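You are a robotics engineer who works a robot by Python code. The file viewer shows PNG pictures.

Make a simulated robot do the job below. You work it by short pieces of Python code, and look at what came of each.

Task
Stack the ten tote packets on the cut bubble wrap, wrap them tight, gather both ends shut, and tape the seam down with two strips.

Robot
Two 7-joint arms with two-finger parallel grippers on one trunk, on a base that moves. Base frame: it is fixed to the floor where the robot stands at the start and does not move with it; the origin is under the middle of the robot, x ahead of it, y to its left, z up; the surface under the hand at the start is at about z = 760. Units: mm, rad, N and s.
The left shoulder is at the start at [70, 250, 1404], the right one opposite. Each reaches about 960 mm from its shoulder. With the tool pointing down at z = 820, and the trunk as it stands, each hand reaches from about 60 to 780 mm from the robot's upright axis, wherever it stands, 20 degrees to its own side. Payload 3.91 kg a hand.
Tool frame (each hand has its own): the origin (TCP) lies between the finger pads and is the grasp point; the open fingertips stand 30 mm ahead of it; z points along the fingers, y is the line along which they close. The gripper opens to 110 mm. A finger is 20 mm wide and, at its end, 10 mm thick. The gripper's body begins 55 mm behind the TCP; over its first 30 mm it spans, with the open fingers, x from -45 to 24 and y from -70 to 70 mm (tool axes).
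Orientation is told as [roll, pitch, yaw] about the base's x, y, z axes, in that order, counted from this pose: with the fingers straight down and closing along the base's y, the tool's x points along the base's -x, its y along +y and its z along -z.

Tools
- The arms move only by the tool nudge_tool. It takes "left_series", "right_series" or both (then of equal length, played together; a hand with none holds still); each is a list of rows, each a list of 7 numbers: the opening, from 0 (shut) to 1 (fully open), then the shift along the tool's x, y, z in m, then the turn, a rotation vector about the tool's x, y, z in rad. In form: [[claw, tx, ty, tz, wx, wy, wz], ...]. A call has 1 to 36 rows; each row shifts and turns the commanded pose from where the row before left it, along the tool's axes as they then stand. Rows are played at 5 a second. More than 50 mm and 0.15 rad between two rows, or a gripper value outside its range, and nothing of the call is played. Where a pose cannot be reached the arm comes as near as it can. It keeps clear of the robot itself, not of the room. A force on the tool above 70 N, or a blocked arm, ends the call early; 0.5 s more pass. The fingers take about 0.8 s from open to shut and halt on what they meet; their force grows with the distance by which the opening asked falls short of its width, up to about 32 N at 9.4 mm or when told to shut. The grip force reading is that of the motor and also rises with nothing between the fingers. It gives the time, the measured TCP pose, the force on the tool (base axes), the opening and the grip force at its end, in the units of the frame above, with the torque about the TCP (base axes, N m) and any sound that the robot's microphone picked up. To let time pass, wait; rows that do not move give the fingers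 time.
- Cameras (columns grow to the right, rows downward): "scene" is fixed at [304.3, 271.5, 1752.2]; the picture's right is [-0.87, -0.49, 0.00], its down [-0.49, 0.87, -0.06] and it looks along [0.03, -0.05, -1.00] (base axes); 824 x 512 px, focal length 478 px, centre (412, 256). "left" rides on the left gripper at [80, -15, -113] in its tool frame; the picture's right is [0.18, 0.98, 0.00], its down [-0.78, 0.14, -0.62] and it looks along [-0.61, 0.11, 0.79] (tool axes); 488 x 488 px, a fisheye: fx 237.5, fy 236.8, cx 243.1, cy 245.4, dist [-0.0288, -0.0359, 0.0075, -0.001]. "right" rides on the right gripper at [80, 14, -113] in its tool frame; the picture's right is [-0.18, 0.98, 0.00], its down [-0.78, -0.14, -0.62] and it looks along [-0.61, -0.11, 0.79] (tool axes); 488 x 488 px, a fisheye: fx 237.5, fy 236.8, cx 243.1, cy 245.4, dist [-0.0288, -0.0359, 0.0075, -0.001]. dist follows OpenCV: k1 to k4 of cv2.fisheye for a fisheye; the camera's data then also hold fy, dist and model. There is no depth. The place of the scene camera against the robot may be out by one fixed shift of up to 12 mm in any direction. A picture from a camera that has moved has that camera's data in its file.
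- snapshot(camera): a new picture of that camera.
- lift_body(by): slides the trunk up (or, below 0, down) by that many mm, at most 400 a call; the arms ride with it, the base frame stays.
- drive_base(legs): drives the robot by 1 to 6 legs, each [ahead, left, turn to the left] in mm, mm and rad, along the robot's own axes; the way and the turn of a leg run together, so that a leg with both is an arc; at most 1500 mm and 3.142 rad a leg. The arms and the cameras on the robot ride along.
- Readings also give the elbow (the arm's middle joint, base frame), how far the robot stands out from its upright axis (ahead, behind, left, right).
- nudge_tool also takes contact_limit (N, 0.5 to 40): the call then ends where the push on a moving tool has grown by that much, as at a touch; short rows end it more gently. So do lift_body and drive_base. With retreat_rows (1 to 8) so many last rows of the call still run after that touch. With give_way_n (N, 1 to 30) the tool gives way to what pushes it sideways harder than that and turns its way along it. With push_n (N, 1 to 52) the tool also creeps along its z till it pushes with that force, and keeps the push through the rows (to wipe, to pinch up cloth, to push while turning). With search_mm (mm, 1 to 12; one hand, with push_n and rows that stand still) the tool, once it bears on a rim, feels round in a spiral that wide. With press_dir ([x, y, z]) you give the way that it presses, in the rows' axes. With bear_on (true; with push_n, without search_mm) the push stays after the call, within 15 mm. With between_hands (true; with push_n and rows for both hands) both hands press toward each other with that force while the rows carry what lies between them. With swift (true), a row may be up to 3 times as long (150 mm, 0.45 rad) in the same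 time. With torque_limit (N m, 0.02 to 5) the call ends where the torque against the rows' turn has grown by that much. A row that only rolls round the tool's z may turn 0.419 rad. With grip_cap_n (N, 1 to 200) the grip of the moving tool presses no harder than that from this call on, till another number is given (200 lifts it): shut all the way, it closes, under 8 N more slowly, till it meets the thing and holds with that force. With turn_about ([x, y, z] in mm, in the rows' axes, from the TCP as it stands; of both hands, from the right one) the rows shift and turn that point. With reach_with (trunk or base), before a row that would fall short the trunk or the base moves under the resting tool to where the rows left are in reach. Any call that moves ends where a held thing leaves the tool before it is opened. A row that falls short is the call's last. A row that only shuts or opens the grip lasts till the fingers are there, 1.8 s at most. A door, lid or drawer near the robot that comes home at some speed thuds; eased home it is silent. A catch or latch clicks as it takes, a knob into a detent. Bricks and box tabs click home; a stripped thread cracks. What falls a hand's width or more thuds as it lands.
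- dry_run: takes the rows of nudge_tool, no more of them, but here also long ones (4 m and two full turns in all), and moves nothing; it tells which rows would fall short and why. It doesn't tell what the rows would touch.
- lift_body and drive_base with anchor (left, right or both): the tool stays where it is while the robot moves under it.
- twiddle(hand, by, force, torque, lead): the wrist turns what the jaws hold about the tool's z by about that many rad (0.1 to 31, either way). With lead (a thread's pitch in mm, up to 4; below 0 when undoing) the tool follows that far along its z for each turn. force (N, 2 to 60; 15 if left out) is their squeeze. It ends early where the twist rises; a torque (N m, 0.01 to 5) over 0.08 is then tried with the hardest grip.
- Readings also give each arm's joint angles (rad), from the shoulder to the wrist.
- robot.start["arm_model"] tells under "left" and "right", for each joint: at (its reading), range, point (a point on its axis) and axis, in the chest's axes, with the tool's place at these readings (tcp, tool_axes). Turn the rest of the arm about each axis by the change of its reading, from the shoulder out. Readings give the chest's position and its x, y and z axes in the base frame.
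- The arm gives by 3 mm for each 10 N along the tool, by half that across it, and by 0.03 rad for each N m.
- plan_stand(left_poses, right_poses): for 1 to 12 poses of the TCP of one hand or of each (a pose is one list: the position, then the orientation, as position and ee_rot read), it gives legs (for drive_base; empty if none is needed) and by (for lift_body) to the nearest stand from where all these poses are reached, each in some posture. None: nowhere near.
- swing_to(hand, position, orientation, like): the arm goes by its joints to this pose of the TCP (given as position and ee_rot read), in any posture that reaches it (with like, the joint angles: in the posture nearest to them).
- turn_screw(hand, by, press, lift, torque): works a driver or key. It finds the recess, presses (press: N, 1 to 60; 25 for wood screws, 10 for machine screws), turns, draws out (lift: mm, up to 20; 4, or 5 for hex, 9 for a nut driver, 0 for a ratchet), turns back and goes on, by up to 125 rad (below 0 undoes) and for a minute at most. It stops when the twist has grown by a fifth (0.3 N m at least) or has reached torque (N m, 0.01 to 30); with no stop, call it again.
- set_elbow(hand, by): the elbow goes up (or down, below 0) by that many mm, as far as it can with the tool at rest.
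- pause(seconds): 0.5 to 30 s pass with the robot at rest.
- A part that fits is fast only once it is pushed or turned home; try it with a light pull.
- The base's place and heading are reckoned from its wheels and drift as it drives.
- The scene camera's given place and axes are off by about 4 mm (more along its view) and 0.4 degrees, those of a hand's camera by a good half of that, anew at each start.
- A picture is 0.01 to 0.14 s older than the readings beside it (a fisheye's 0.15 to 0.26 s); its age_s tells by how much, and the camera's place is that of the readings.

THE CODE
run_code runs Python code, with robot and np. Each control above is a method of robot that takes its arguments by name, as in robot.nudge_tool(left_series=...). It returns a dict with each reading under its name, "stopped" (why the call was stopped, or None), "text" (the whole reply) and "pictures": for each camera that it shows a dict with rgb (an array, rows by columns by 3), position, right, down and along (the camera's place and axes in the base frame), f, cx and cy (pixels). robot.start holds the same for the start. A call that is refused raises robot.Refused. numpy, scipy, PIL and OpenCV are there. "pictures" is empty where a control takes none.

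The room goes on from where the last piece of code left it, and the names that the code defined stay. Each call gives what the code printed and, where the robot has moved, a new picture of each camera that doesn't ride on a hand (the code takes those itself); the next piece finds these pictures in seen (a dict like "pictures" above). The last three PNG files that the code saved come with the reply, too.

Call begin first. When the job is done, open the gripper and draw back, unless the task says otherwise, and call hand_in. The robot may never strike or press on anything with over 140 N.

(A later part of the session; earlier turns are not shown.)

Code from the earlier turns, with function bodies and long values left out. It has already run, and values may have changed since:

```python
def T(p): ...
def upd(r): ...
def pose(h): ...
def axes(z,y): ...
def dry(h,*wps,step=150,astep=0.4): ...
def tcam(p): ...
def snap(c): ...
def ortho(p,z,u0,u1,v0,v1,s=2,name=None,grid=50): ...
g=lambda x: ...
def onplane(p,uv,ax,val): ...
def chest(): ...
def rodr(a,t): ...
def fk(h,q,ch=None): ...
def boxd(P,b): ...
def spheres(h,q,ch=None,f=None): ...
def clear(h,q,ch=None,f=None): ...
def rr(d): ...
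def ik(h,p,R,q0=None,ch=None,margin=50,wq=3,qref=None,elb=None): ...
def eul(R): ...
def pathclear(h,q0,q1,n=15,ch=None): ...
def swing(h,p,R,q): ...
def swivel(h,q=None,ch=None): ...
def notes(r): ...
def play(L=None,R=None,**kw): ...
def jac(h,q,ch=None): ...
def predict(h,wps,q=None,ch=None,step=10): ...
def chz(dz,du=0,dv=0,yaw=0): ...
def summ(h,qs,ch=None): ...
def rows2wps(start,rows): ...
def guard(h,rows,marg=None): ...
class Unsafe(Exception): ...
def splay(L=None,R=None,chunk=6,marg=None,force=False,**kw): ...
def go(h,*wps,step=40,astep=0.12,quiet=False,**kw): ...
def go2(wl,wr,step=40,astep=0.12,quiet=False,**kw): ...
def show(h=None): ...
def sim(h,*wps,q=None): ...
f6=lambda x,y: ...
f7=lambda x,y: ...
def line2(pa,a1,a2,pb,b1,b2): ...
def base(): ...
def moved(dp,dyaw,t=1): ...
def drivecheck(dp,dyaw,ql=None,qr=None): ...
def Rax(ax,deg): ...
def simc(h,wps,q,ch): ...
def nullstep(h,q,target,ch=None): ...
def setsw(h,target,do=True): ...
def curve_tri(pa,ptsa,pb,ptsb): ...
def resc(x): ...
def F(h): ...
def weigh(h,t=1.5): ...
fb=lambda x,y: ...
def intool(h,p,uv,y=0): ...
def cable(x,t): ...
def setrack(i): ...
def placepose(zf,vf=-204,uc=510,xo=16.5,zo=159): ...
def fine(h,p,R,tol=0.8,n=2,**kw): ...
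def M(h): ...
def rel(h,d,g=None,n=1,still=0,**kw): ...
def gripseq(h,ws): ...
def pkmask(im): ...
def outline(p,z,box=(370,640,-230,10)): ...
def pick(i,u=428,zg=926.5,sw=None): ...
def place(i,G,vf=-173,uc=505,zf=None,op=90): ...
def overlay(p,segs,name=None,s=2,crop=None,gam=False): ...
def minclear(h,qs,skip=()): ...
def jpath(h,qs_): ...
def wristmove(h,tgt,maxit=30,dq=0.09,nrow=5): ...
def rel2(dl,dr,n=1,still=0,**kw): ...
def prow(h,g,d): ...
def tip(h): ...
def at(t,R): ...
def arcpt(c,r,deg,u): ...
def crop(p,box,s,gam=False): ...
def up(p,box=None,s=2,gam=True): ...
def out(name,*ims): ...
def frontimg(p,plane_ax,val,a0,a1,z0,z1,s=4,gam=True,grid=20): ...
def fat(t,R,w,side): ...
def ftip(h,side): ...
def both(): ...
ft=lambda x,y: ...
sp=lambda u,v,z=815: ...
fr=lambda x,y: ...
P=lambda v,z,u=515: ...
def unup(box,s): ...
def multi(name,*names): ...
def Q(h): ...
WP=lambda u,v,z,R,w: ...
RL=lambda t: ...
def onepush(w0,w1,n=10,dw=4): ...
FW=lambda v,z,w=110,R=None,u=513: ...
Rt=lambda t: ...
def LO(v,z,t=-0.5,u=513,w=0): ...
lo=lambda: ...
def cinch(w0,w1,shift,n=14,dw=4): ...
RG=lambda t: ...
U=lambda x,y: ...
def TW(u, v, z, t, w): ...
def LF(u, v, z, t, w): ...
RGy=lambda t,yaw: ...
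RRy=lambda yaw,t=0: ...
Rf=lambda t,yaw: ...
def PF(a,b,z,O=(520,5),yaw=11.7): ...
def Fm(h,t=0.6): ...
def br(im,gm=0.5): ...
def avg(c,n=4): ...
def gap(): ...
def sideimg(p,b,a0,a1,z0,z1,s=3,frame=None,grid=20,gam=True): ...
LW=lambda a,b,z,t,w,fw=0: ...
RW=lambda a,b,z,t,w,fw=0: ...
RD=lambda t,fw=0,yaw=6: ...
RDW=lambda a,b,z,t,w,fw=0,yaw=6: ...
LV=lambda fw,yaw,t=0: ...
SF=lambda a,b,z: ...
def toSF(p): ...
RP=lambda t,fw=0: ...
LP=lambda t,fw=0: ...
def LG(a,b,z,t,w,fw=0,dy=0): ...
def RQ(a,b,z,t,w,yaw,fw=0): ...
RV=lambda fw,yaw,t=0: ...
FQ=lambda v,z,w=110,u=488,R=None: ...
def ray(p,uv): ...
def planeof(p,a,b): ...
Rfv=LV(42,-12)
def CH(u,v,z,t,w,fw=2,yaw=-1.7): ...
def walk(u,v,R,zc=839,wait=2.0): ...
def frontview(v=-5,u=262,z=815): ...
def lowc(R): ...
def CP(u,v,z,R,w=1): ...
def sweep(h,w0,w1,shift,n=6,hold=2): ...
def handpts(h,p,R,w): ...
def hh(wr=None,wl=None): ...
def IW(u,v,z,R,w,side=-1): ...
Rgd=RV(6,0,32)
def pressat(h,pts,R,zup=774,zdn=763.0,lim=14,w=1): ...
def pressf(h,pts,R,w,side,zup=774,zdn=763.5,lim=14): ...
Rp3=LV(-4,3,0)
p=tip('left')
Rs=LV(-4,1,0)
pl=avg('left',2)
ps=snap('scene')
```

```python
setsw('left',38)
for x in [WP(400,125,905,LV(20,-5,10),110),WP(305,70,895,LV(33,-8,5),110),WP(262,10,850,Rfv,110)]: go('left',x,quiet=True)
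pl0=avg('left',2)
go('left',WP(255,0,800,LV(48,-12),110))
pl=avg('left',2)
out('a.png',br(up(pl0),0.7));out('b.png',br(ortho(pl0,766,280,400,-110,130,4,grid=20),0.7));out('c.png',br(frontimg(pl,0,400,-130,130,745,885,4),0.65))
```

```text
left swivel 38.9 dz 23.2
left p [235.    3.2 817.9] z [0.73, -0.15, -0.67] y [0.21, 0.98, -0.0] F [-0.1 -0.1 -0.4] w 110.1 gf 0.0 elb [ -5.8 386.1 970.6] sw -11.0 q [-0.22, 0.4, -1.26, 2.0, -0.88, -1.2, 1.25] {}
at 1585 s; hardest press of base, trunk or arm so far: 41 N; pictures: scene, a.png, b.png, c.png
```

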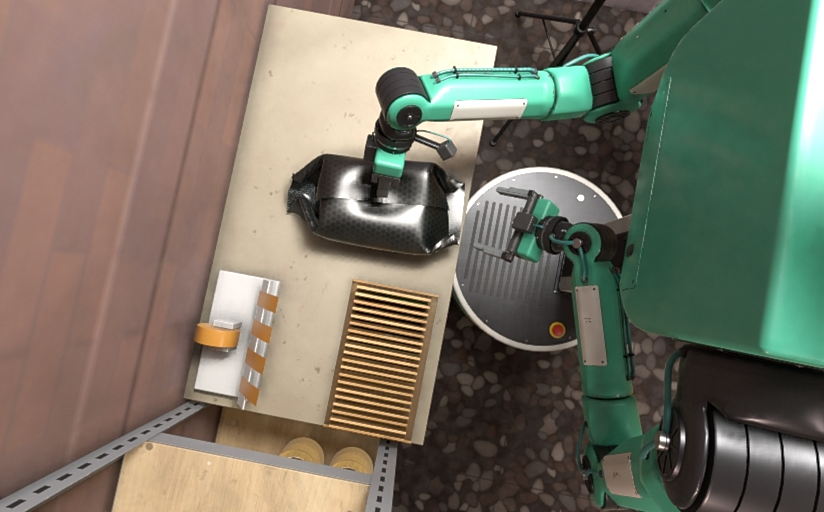

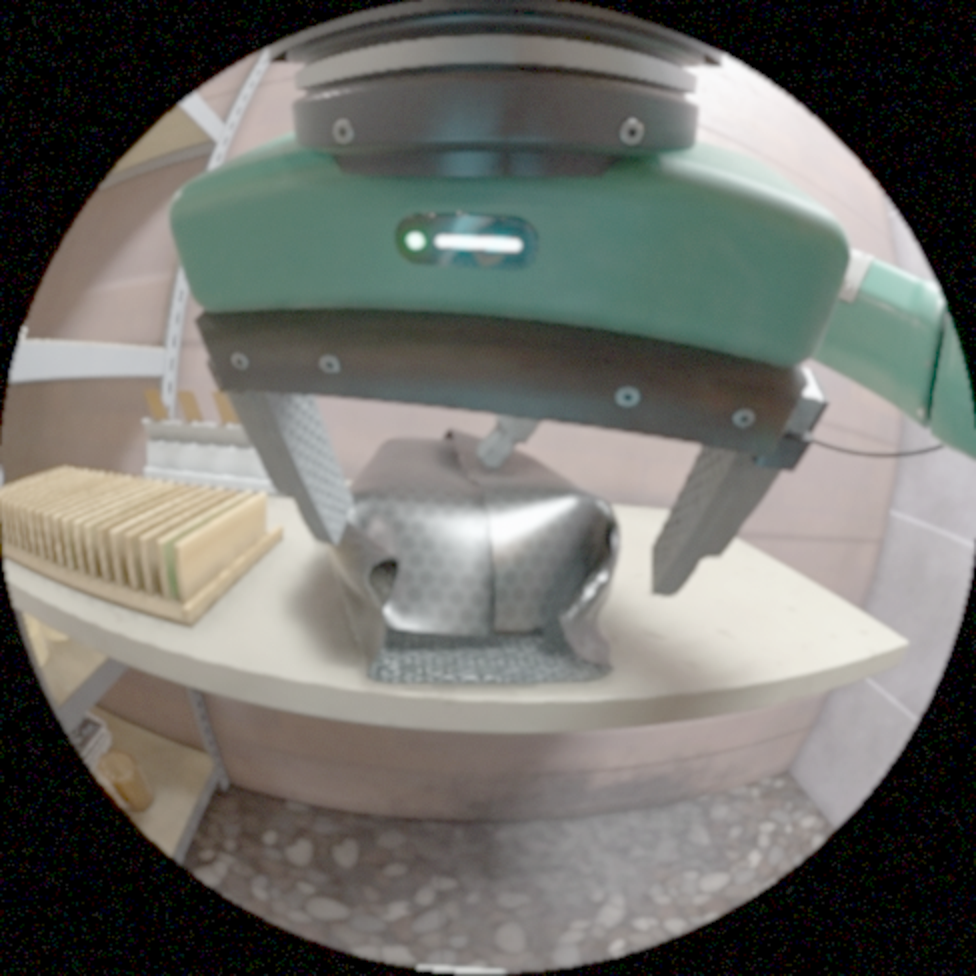

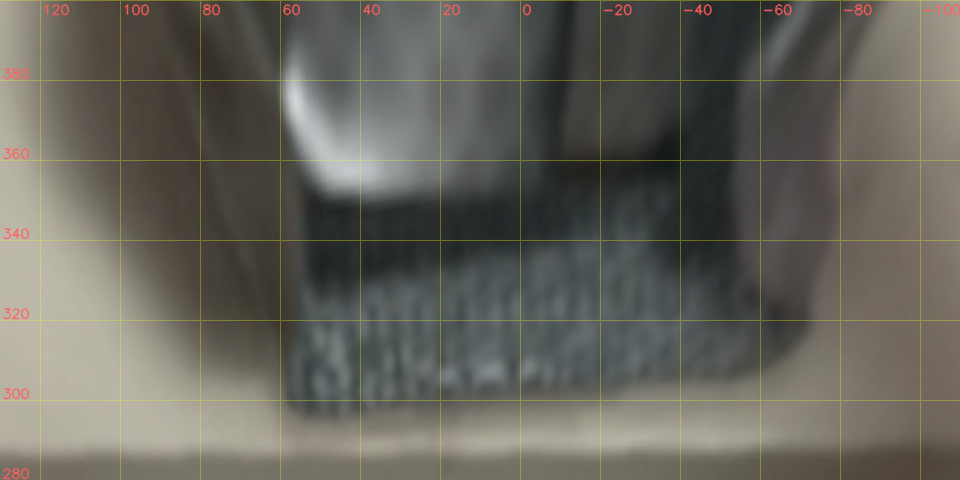

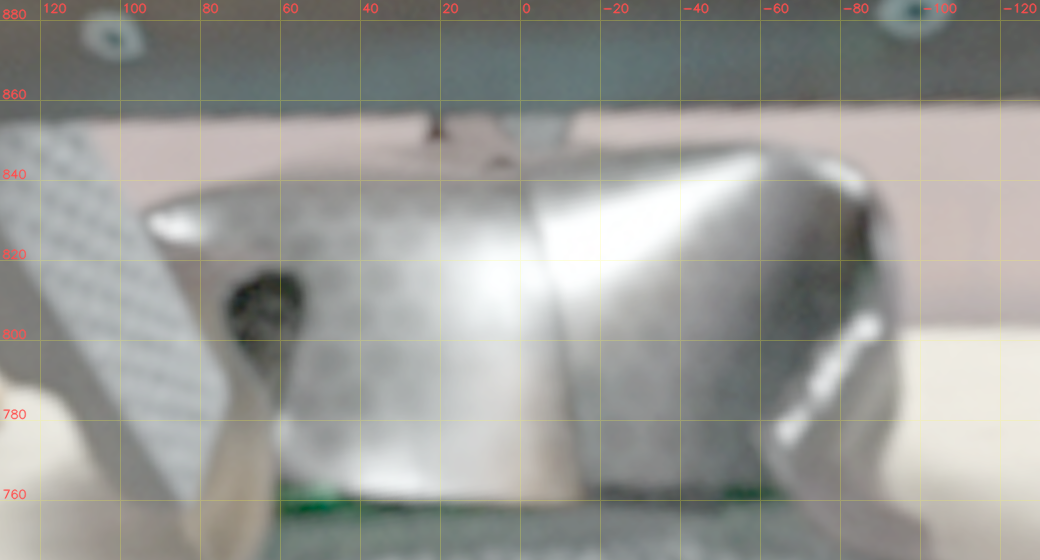

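```python
Re6=LV(18,3,8)
wa=[WP(262,0,835,Rfv,1),WP(295,-60,830,LV(24,0,8),1),WP(318,-86,805,Re6,1),WP(321,-86,780,Re6,1)]
wb=[WP(326,-62,778,Re6,1),WP(333,-42,777,Re6,1),WP(338,-26,777,Re6,1)]
print([hh((*pose('right'),1),x) for x in wa+wb]);sim('left',*wa,*wb);r=dry('left',*wa,*wb)
if 'every row' in r['text']:
    for x in wa: go('left',x,step=25,quiet=True)
    pl=snap('left');out('a.png',br(up(pl),0.7))
    go('left',*wb,step=8)
    pl=snap('left');ps=snap('scene');out('b.png',br(up(pl),0.7));out('c.png',br(ortho(pl,768,280,400,-110,130,4,grid=20),0.7))
```

```text
[121, 52, 28, 36, 31, 26, 23]
left {} lim [0.93, 0.43, 1.3, 0.38, 1.98, 0.47, 1.76] q [-0.07, 0.16, -0.92, 1.91, -0.14, -1.45, 0.96] elb [ 50.1 297.1 942.8] 3.3
every row is in reach
left p [329.  -22.2 804.7] z [0.31, -0.12, -0.94] y [-0.01, 0.99, -0.13] F [ 0.3 -0.2  0.8] w 0.1 gf 23.3 elb [ 51.7 298.1 942.8] sw 2.9 q [-0.08, 0.16, -0.92, 1.91, -0.15, -1.45, 0.96] {}
at 1593 s; hardest press of base, trunk or arm so far: 41 N; pictures: scene, a.png, b.png, c.png
```

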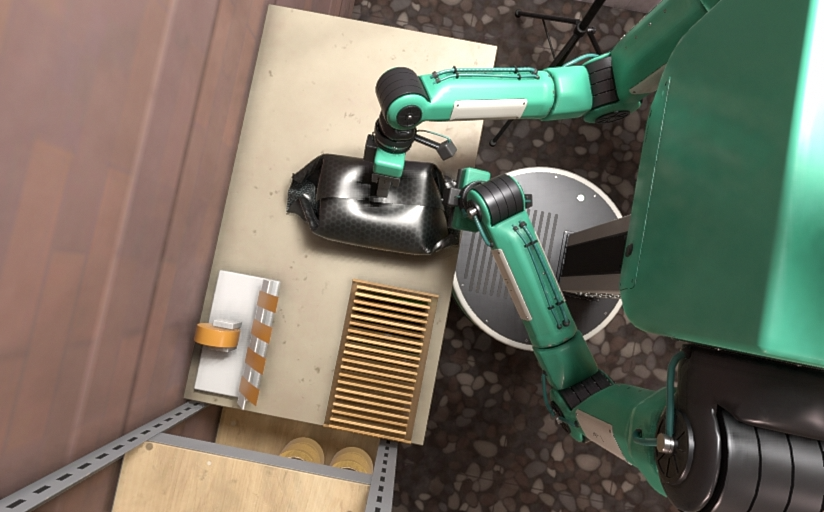

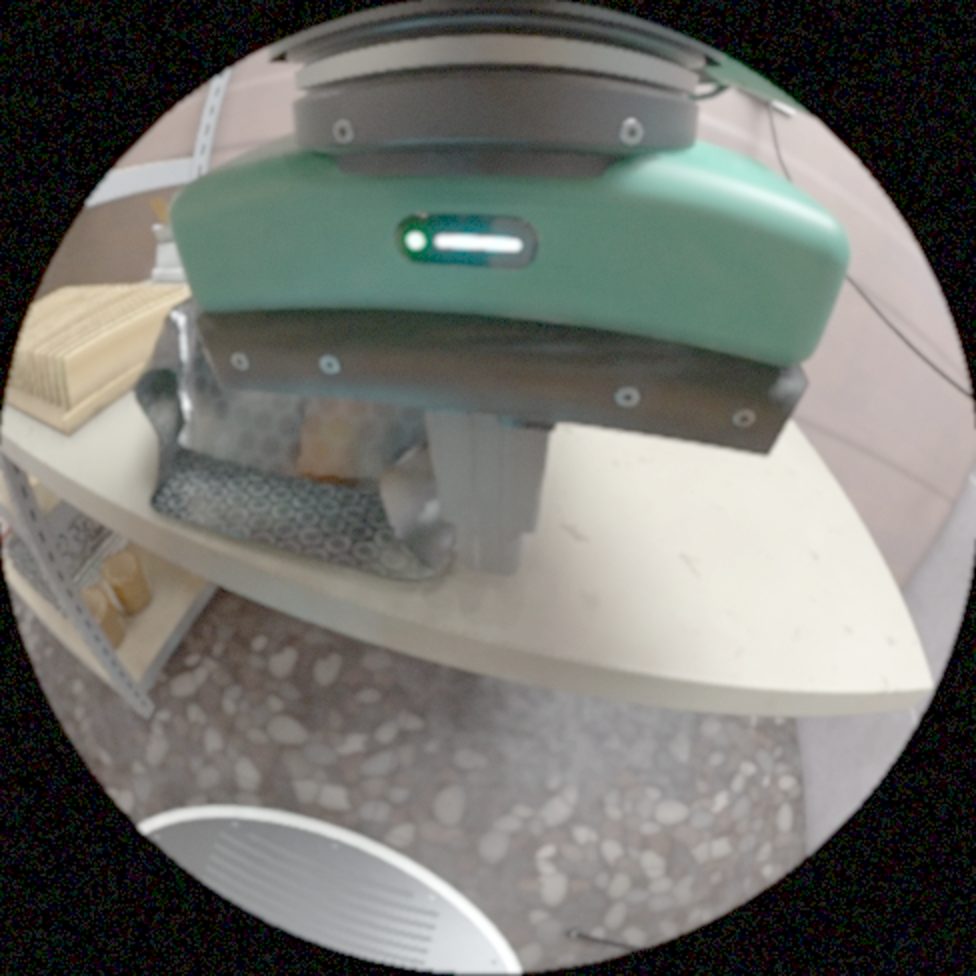

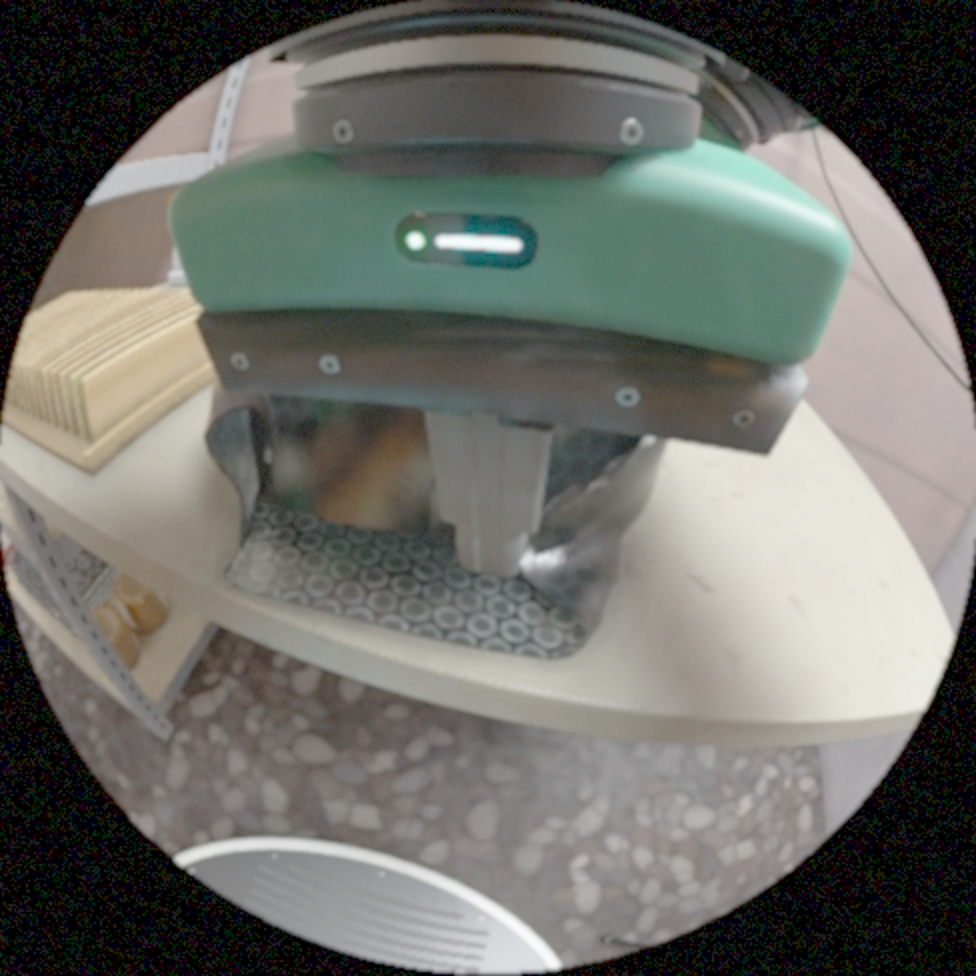

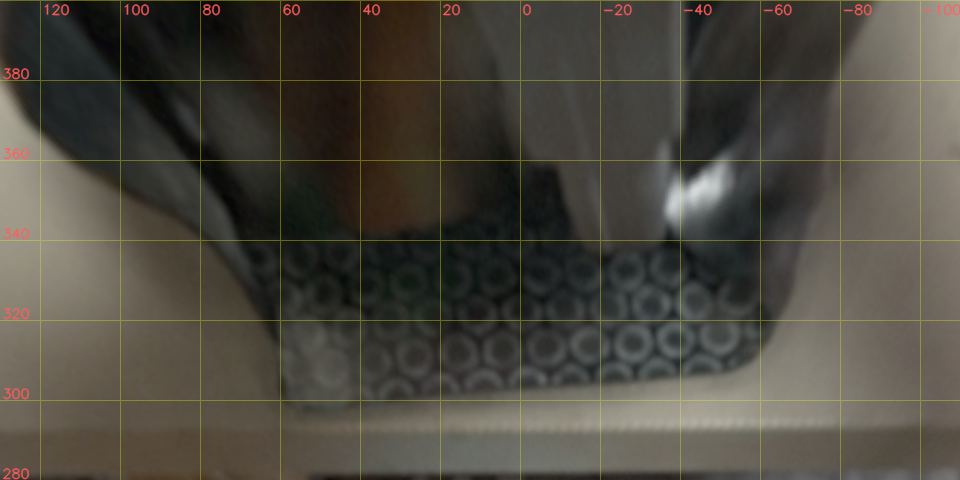

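```python
Re7=LV(14,3,4)
wa=[WP(330,-28,795,Re6,1),WP(322,-86,795,Re6,1),WP(332,-88,772,LV(16,3,7),1)]
wb=[WP(336,-66,771,LV(16,3,6),1),WP(341,-48,771,Re7,1),WP(345,-36,771,Re7,1)]
print([hh((*pose('right'),1),x) for x in wa+wb]);r=dry('left',*wa,*wb)
if 'every row' in r['text']:
    for x in wa: go('left',x,step=25,quiet=True)
    go('left',*wb,step=8)
    pl=snap('left');ps=snap('scene');out('b.png',br(up(pl),0.7));out('c.png',br(ortho(pl,768,280,400,-110,130,4,grid=20),0.7))
```

```text
[25, 29, 23, 19, 8, 4]
every row is in reach
left p [336.8 -33.3 798.9] z [0.25, -0.06, -0.97] y [-0.03, 1.0, -0.07] F [-1.1 -0.8  1. ] w 0.1 gf 24.1 elb [ 63.6 268.1 939.4] sw 1.6 q [-0.04, 0.09, -0.91, 1.84, -0.14, -1.55, 0.94] {}
at 1598 s; hardest press of base, trunk or arm so far: 41 N; pictures: scene, b.png, c.png
```

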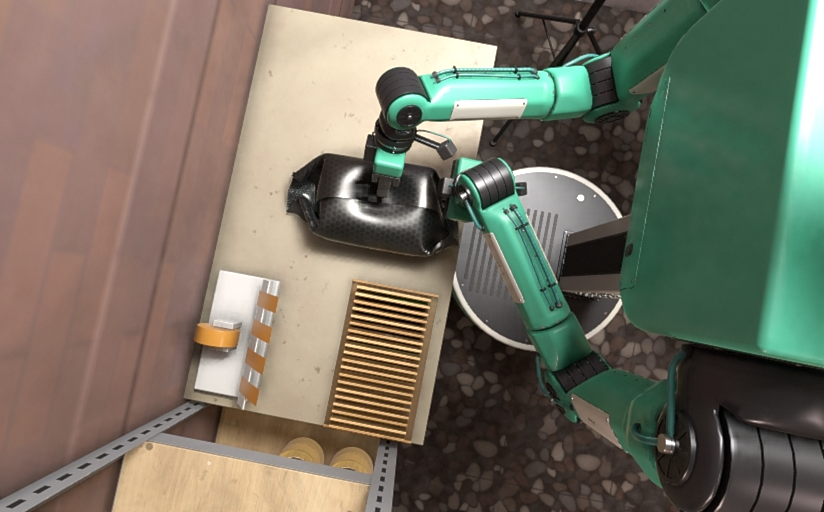

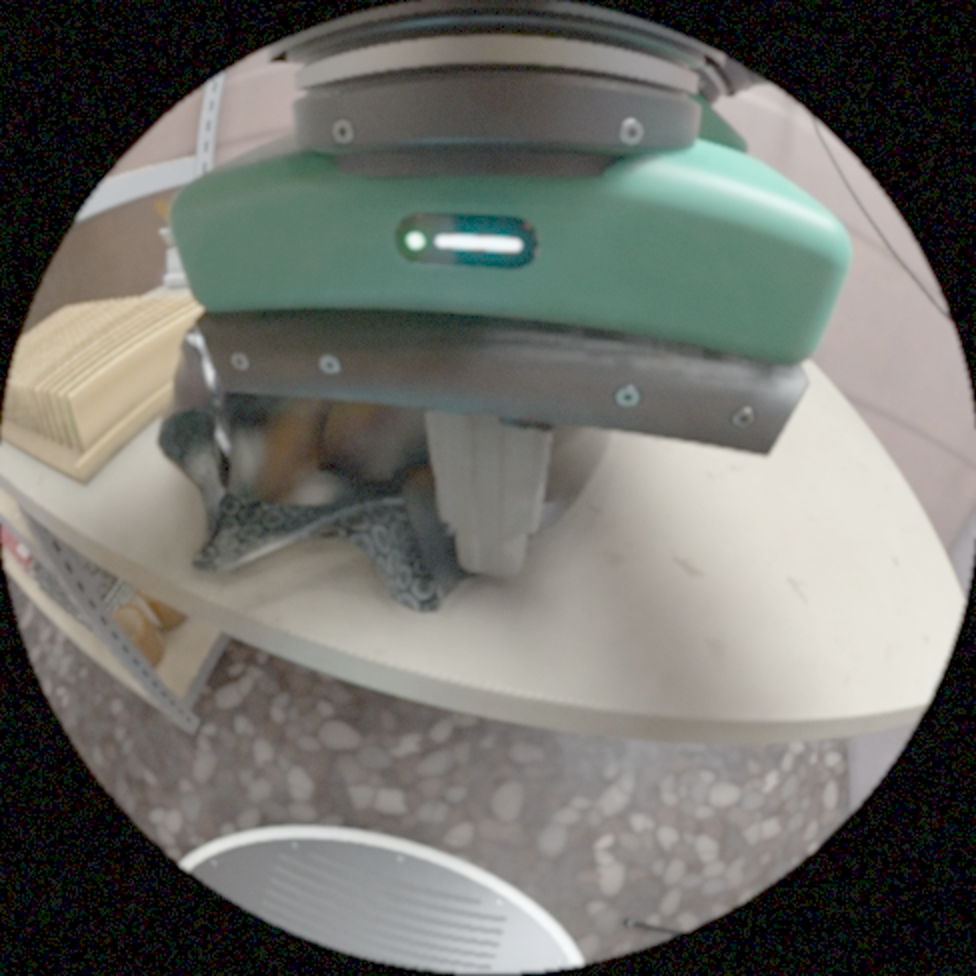

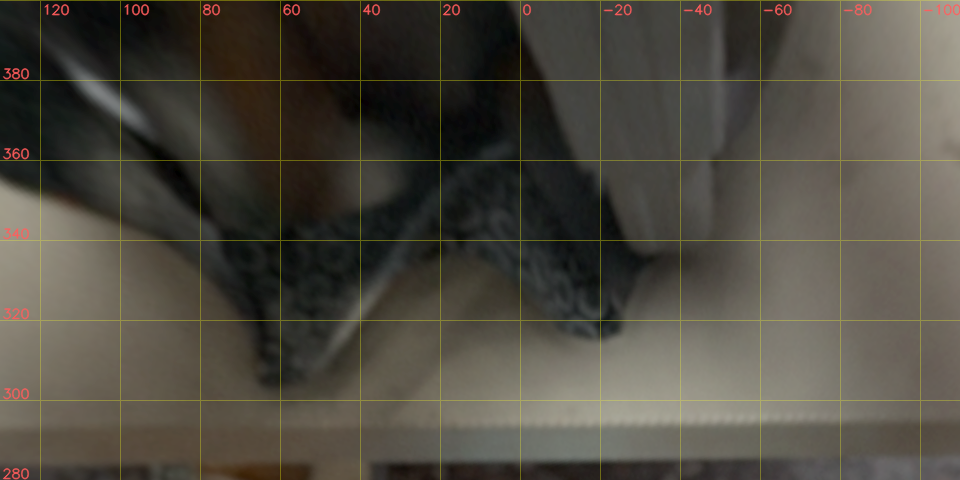

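```python
go('left',WP(334,-42,785,LV(16,3,7),1),WP(312,-20,820,LV(20,3,12),1),step=15,quiet=True)
Rk=LV(17,3,18)
wa=[IW(305,96,815,Rk,110,1),IW(326,97,775,Rk,110,1)]
sim('left',*wa)
for x in wa: go('left',x,step=25,quiet=True)
pl=snap('left');out('a.png',br(up(pl),0.7))
go('left',IW(329,70,773,Rk,110,1),IW(333,42,772,Rk,110,1),step=8)
print(ftip('left',1),ftip('left',-1))
pl=snap('left');out('b.png',br(up(pl),0.7));out('c.png',br(ortho(pl,768,280,400,-110,130,4,grid=20),0.7))
```

```text
left {'rack': 99, 'divid': 99} lim [0.96, 0.61, 1.63, 0.29, 2.7, 0.54, 2.04] q [-0.16, 0.4, -0.8, 2.09, 0.12, -1.26, 0.89] elb [ 20.5 391.9 969.3] 16.0
left p [321.8  -2.8 815.8] z [0.3, -0.29, -0.91] y [0.04, 0.96, -0.29] F [-0.1  1.2  0.7] w 110.1 gf 0.1 elb [ 33.3 339.9 952. ] sw 6.7 q [-0.13, 0.26, -0.86, 2.01, 0.02, -1.3, 0.91] {}
[332.8  41.1 772.4] [328.7 -64.1 804.6]
at 1604 s; hardest press of base, trunk or arm so far: 41 N; pictures: scene, a.png, b.png, c.png
```

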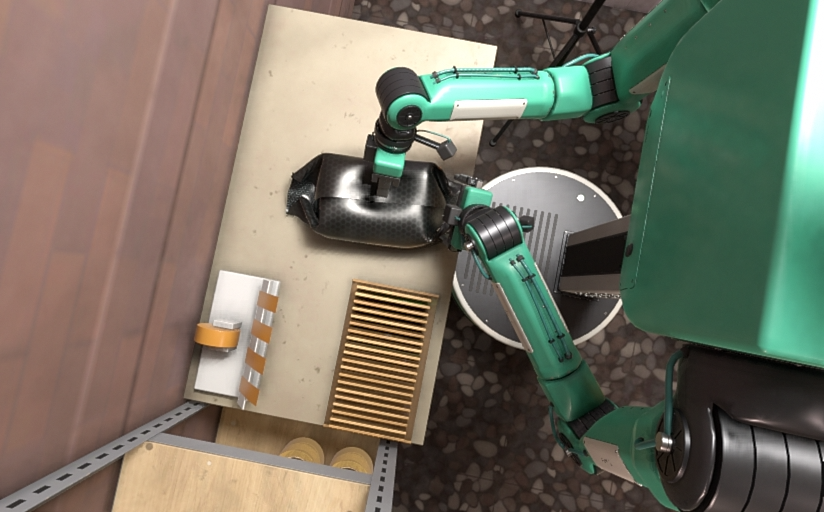

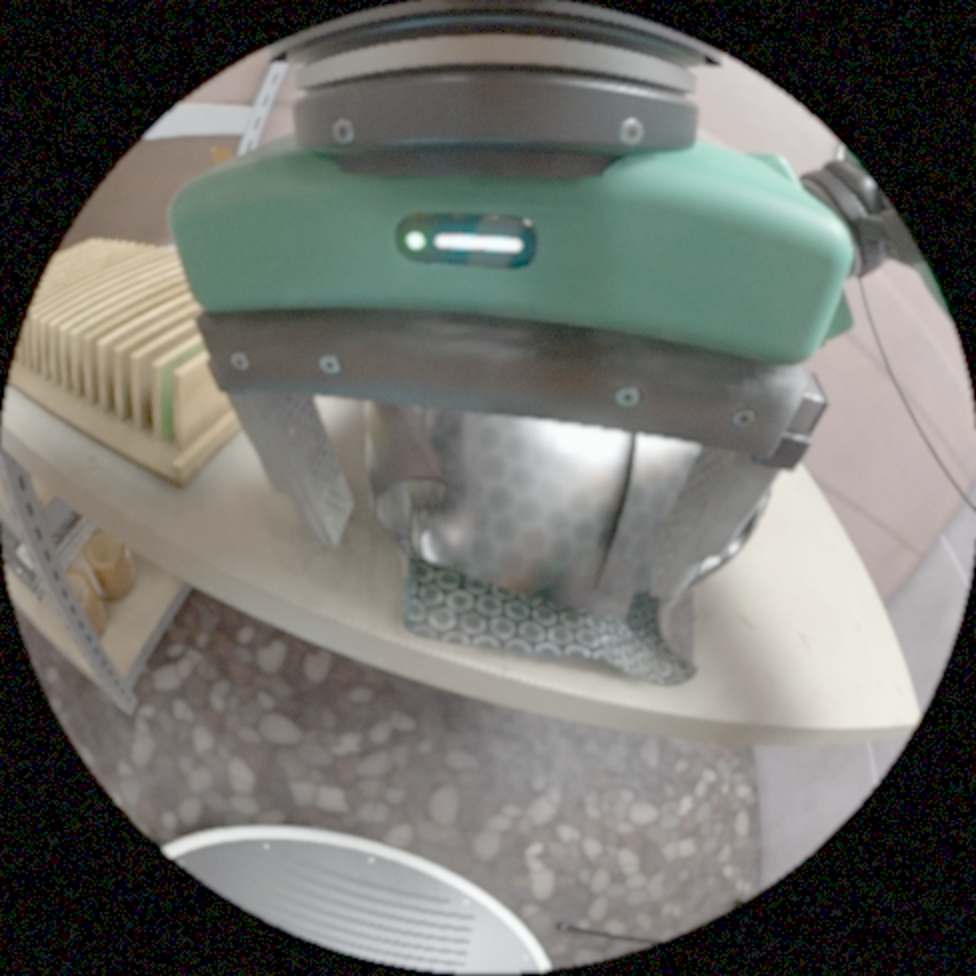

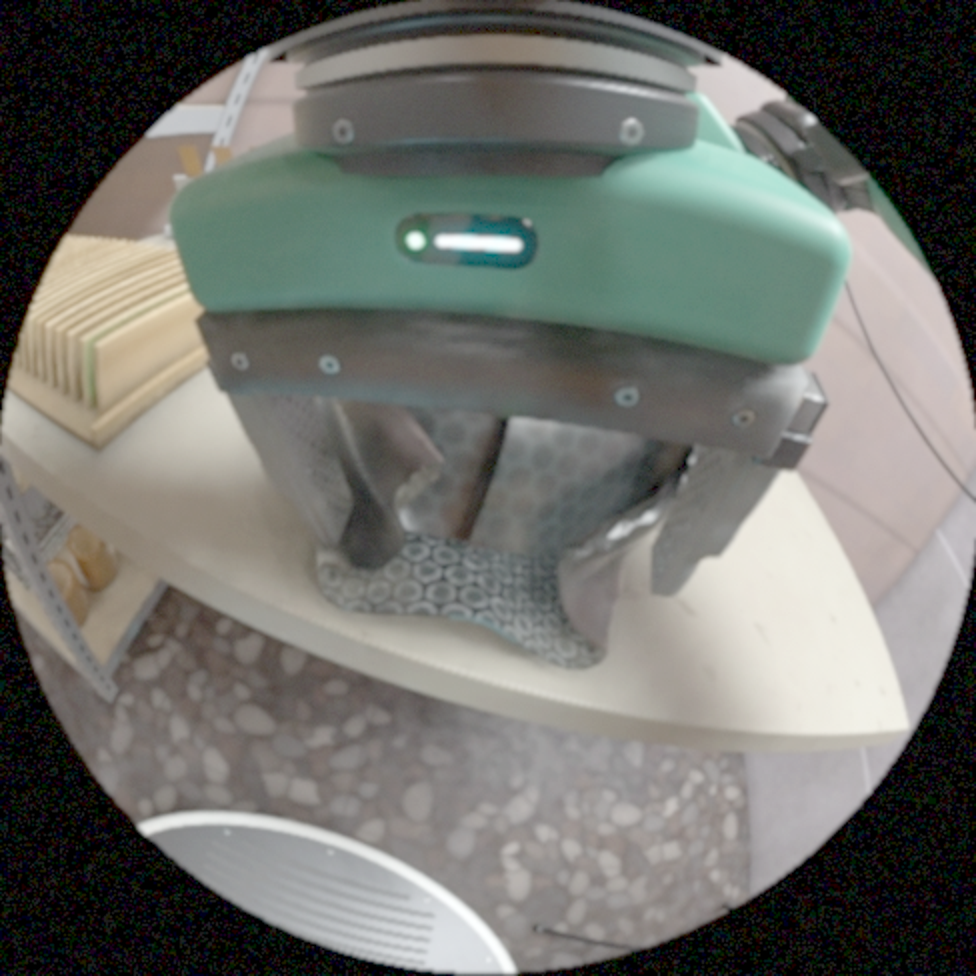

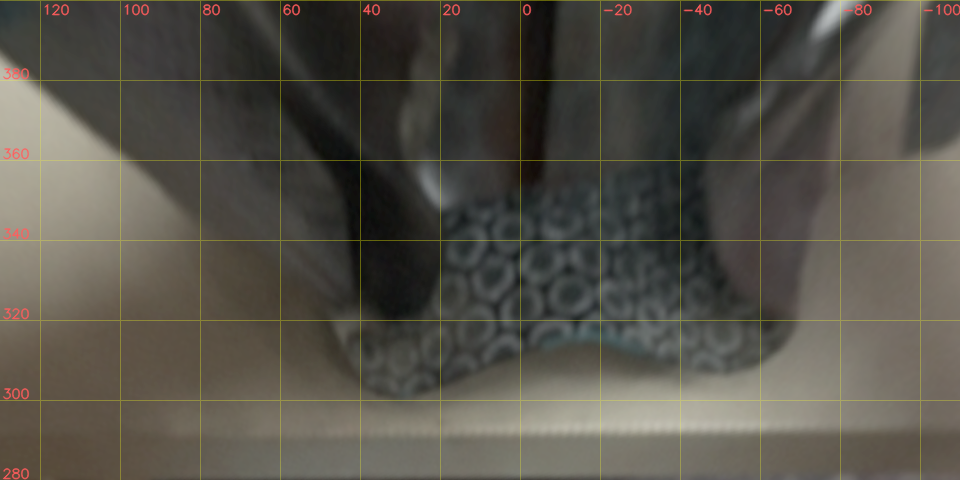

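```python
import inspect
show('left'); show('right')
ps=snap('scene'); pl=snap('left'); pr=snap('right')
out('a.png', up(pl), up(pr))
out('b.png', ortho(ps,800,250,720,-200,250,2))
```

```text
left p [321.8  -2.8 815.8] z [0.3, -0.29, -0.91] y [0.04, 0.96, -0.29] F [-0.1  1.2  0.7] w 110.1 gf 0.1 elb [ 33.3 339.9 952. ] sw 6.7 q [-0.13, 0.26, -0.86, 2.01, 0.02, -1.3, 0.91] {}
right p [463.3 -15.8 877.3] z [0.09, 0.53, -0.84] y [-0.06, 0.85, 0.53] F [ 0.2 -0.4  0.5] w 0.0 gf 24.0 elb [ 109.4 -236.5  940.1] sw 0.5 q [0.05, -0.01, -0.35, 1.84, 0.5, -1.58, 0.4] {'soft': 71}
at 1604 s; hardest press of base, trunk or arm so far: 41 N; pictures: a.png, b.png
```

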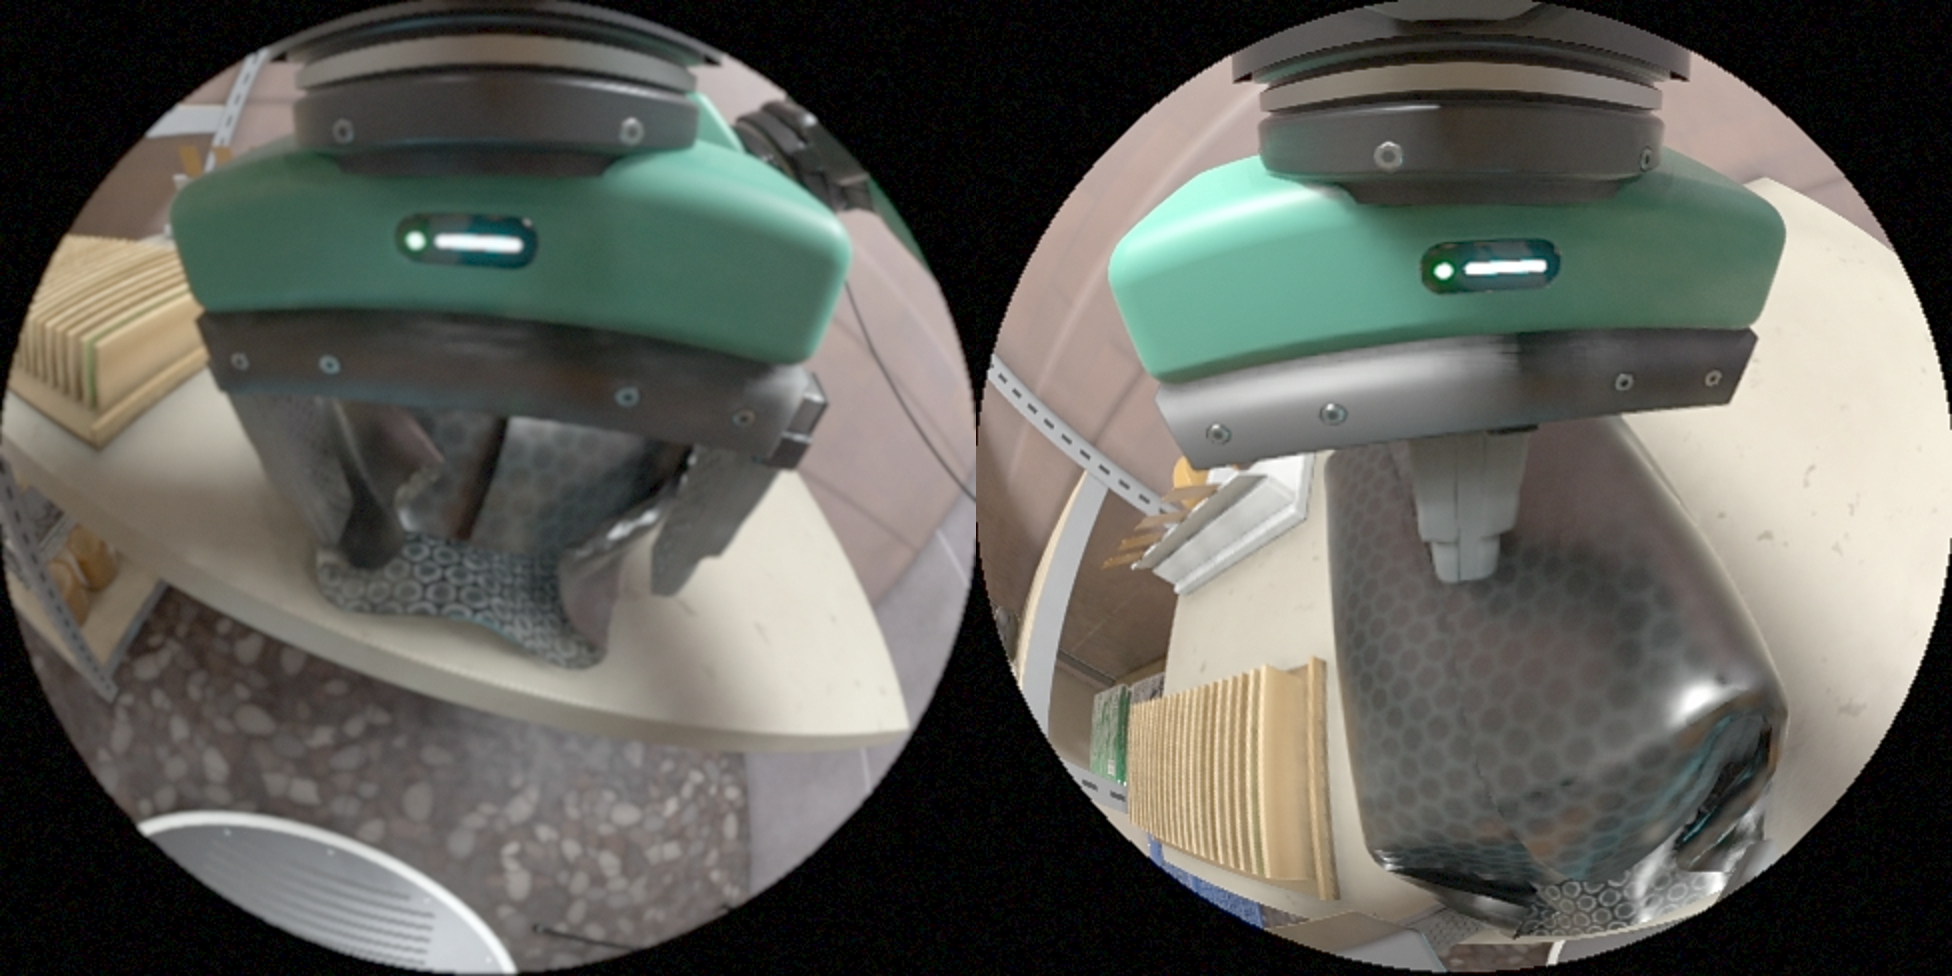

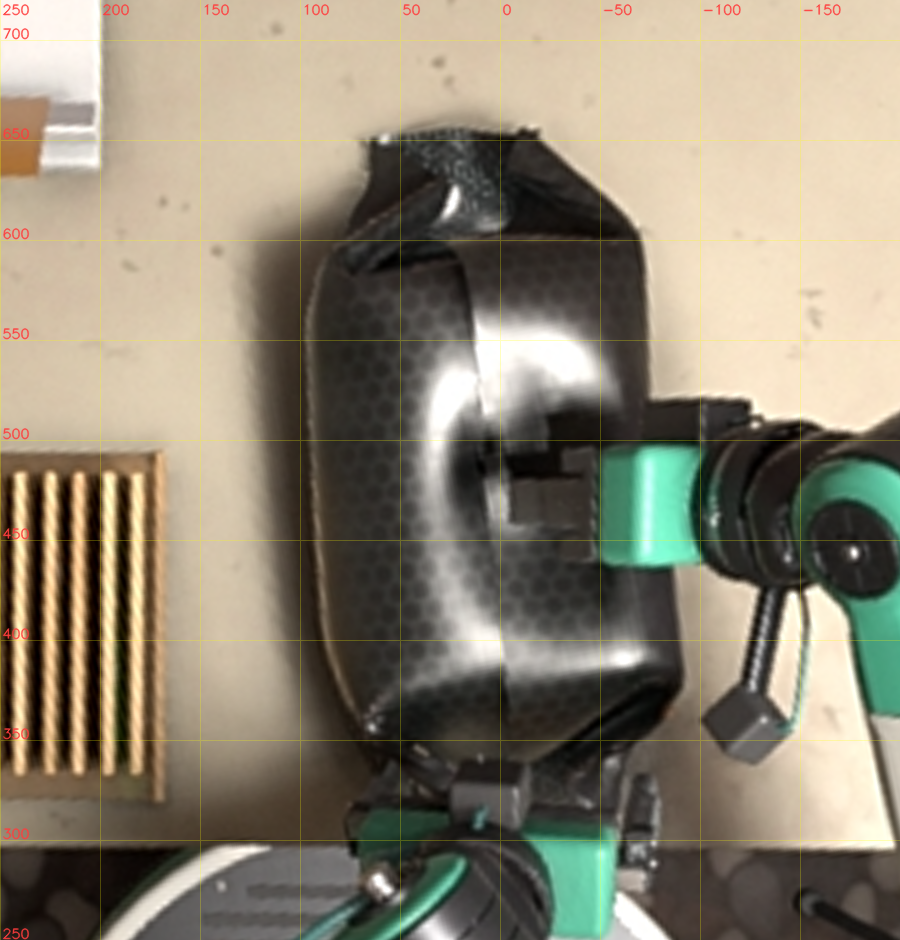

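```python
print(ftip('left',1),ftip('left',-1))
Rk2=LV(16,3,10); Rk3=LV(16,3,2)
w1=IW(333,33,770,Rk,110,1); w2=IW(333,32,768,Rk2,110,1); w3=IW(333,36,766,Rk3,110,1)
for w in (w1,w2,w3):
    print(hh((*pose('right'),1),w), w[0]+w[1]@np.array([0,-55,30]))
print(sim('left',w1,w2,w3))
print(dry('left',w1,w2,w3))
```

```text
[332.8  41.1 772.4] [328.7 -64.1 804.6]
41 [328.6 -72.  802.5]
24 [333.4 -76.5 786.4]
20 [337.7 -73.8 769.7]
left {'table': 118} lim [1.02, 0.52, 1.64, 0.5, 2.67, 0.47, 2.04] q [-0.06, 0.12, -0.92, 1.86, -0.19, -1.54, 0.97] elb [ 54.1 281.2 941.1] 1.9
[-0.1  0.1 -0.9  1.9 -0.2 -1.5  1. ]
every row is in reach
{'stopped': None, 'text': 'every row is in reach', 'every row is in reach': '', 'pictures': {}}
at 1604 s; hardest press of base, trunk or arm so far: 41 N; pictures: scene
```

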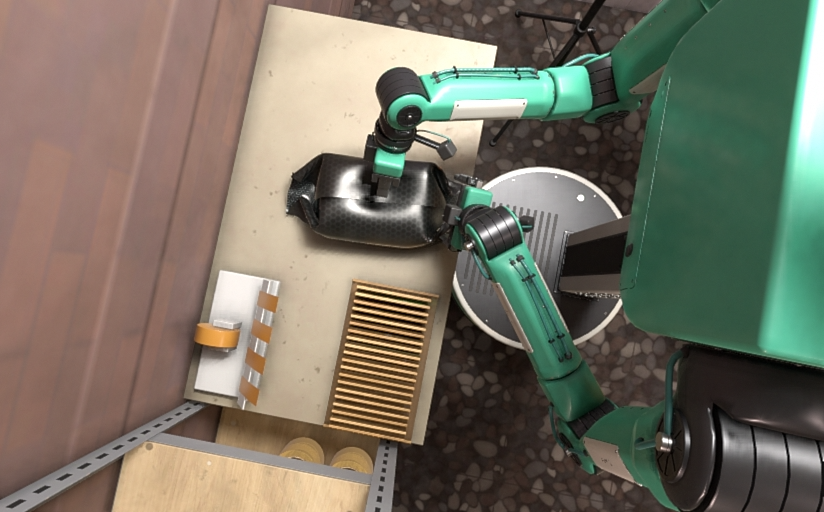

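```python
go('right',WP(481,2,853,Rgd,0),quiet=True)
print(hh((*pose('right'),1),w3))
go('left',w1,w2,step=6,astep=0.04,contact_limit=8)
pl=snap('left')
out('a.png', br(up(pl),0.7))
```

```text
35
left p [323.8 -17.2 806.6] z [0.27, -0.16, -0.95] y [-0.0, 0.99, -0.16] F [-0.9 -0.4  1.3] w 110.1 gf 0.1 elb [ 47.3 305.5 943.8] sw 3.8 q [-0.09, 0.18, -0.91, 1.94, -0.08, -1.44, 0.95] {}
at 1606 s; hardest press of base, trunk or arm so far: 41 N; pictures: scene, a.png
```

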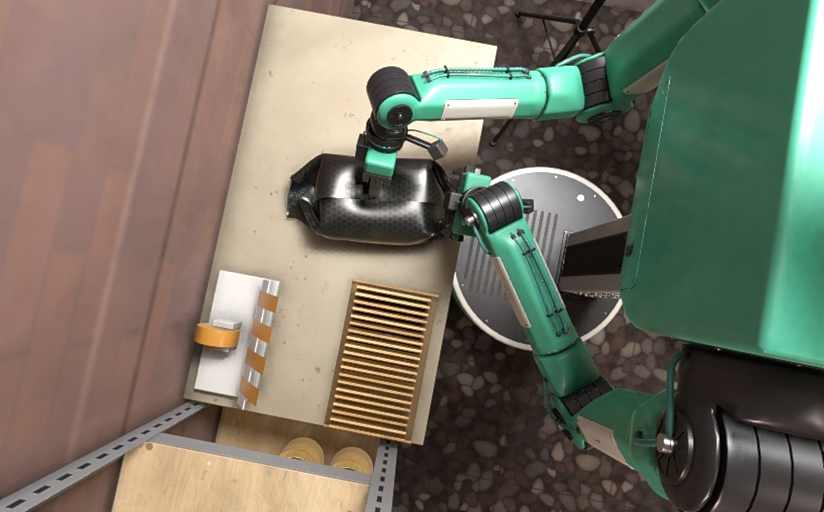

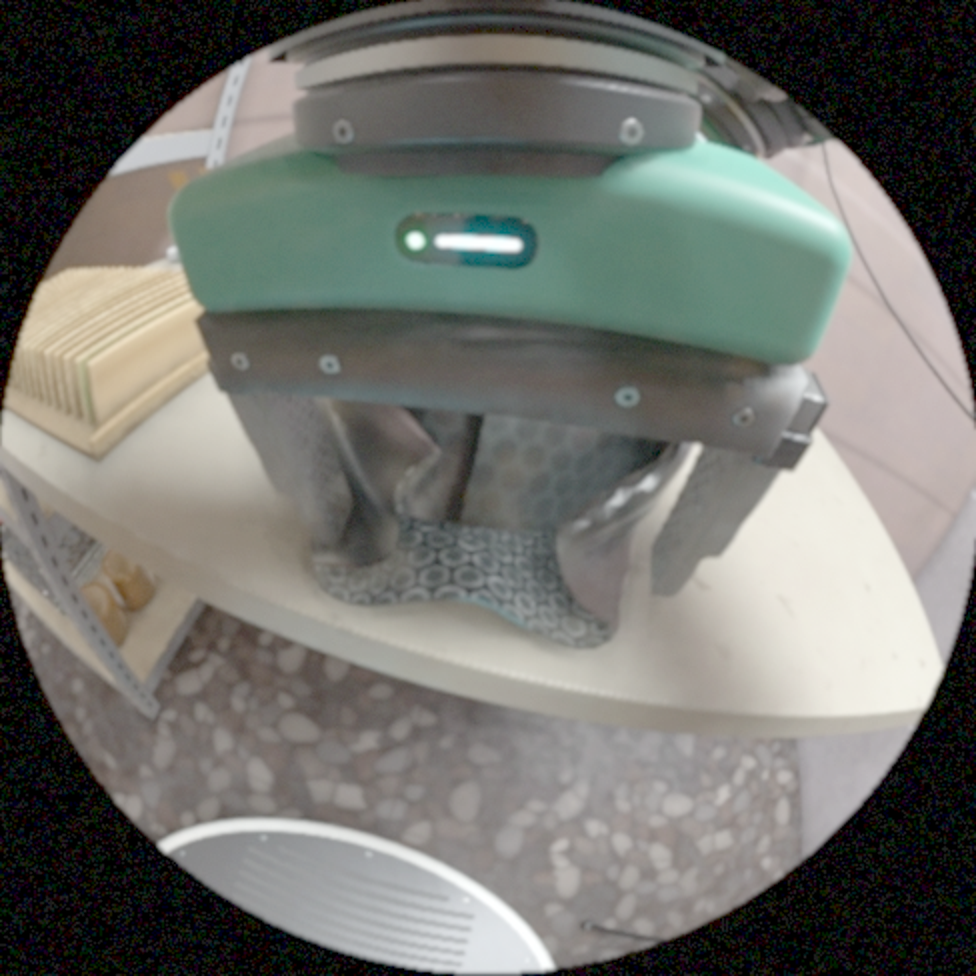

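```python
w3=IW(333,40,765.5,LV(16,3,1),110,1)
go('left',w3,step=6,astep=0.04,contact_limit=8)
print(ftip('left',1),ftip('left',-1))
pl0=snap('left')
sweep('left',110,50,(0,10,0),n=8,hold=2)
show('left'); print(ftip('left',1),ftip('left',-1))
pl=snap('left')
out('a.png', br(up(pl0),0.7)[250:800], br(up(pl),0.7)[250:800])
```

```text
left p [327.4 -14.3 797. ] z [0.28, -0.0, -0.96] y [-0.04, 1.0, -0.01] F [-0.9 -1.2  6.5] w 110.0 gf 0.0 elb [ 55.  283.  943.2] sw 2.2 q [-0.06, 0.12, -0.94, 1.87, -0.2, -1.56, 0.97] {}
[333.4  40.6 767.5] [338.  -69.2 768.9]
left p [328.8  -6.8 796.6] z [0.28, -0.01, -0.96] y [-0.04, 1.0, -0.02] F [-0.5 -1.4  7.1] w 49.9 gf 0.1 elb [ 53.9 290.2 941.5] sw 2.8 q [-0.07, 0.14, -0.92, 1.88, -0.19, -1.55, 0.97] {}
[336.1  17.9 767.3] [338.2 -31.9 768.3]
at 1610 s; hardest press of base, trunk or arm so far: 41 N; pictures: scene, a.png
```

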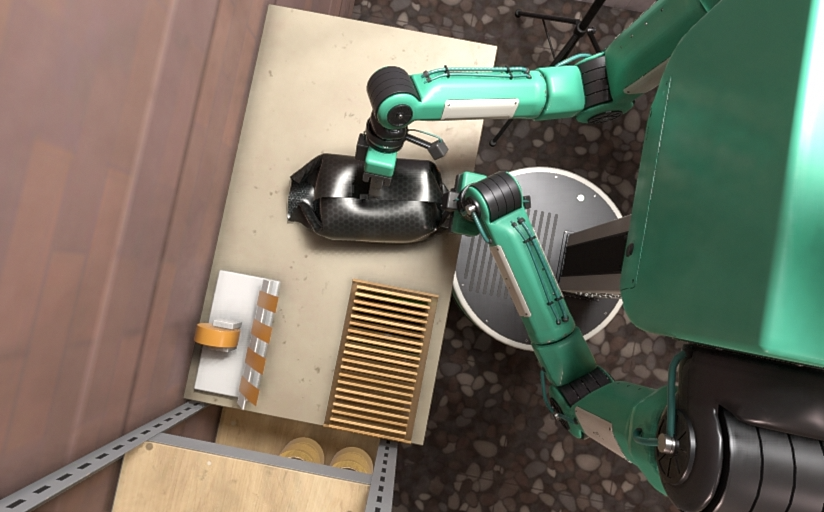

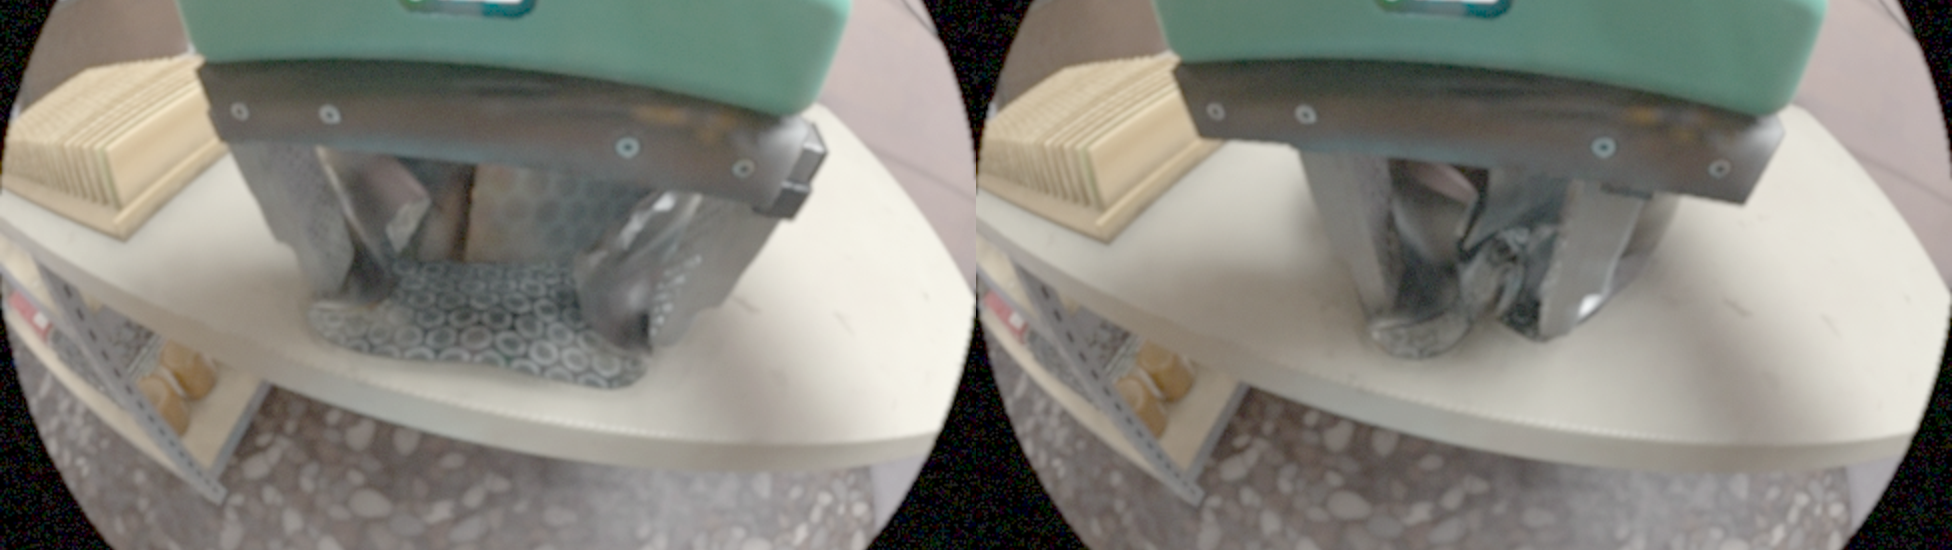

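```python
rel('left',(0,2,1.5),n=1,still=1)
gripseq('left',[0,0,0,0])
show('left'); print(ftip('left',1),ftip('left',-1))
pl=snap('left'); ps=snap('scene'); pr=snap('right')
out('a.png', br(up(pl),0.7)[250:800], br(up(pr),0.7)[426:])
out('b.png', ortho(ps,800,250,720,-200,250,2))
```

```text
left p [327.5  -3.3 796.8] z [0.28, -0.01, -0.96] y [-0.04, 1.0, -0.02] F [1.1 0.2 4.7] w 7.1 gf 28.6 elb [ 51.2 295.5 943.5] sw 3.0 q [-0.07, 0.15, -0.92, 1.89, -0.19, -1.54, 0.97] {}
[335.9  -0.1 767.9] [336.2  -7.2 768.1]
at 1612 s; hardest press of base, trunk or arm so far: 41 N; pictures: scene, a.png, b.png
```

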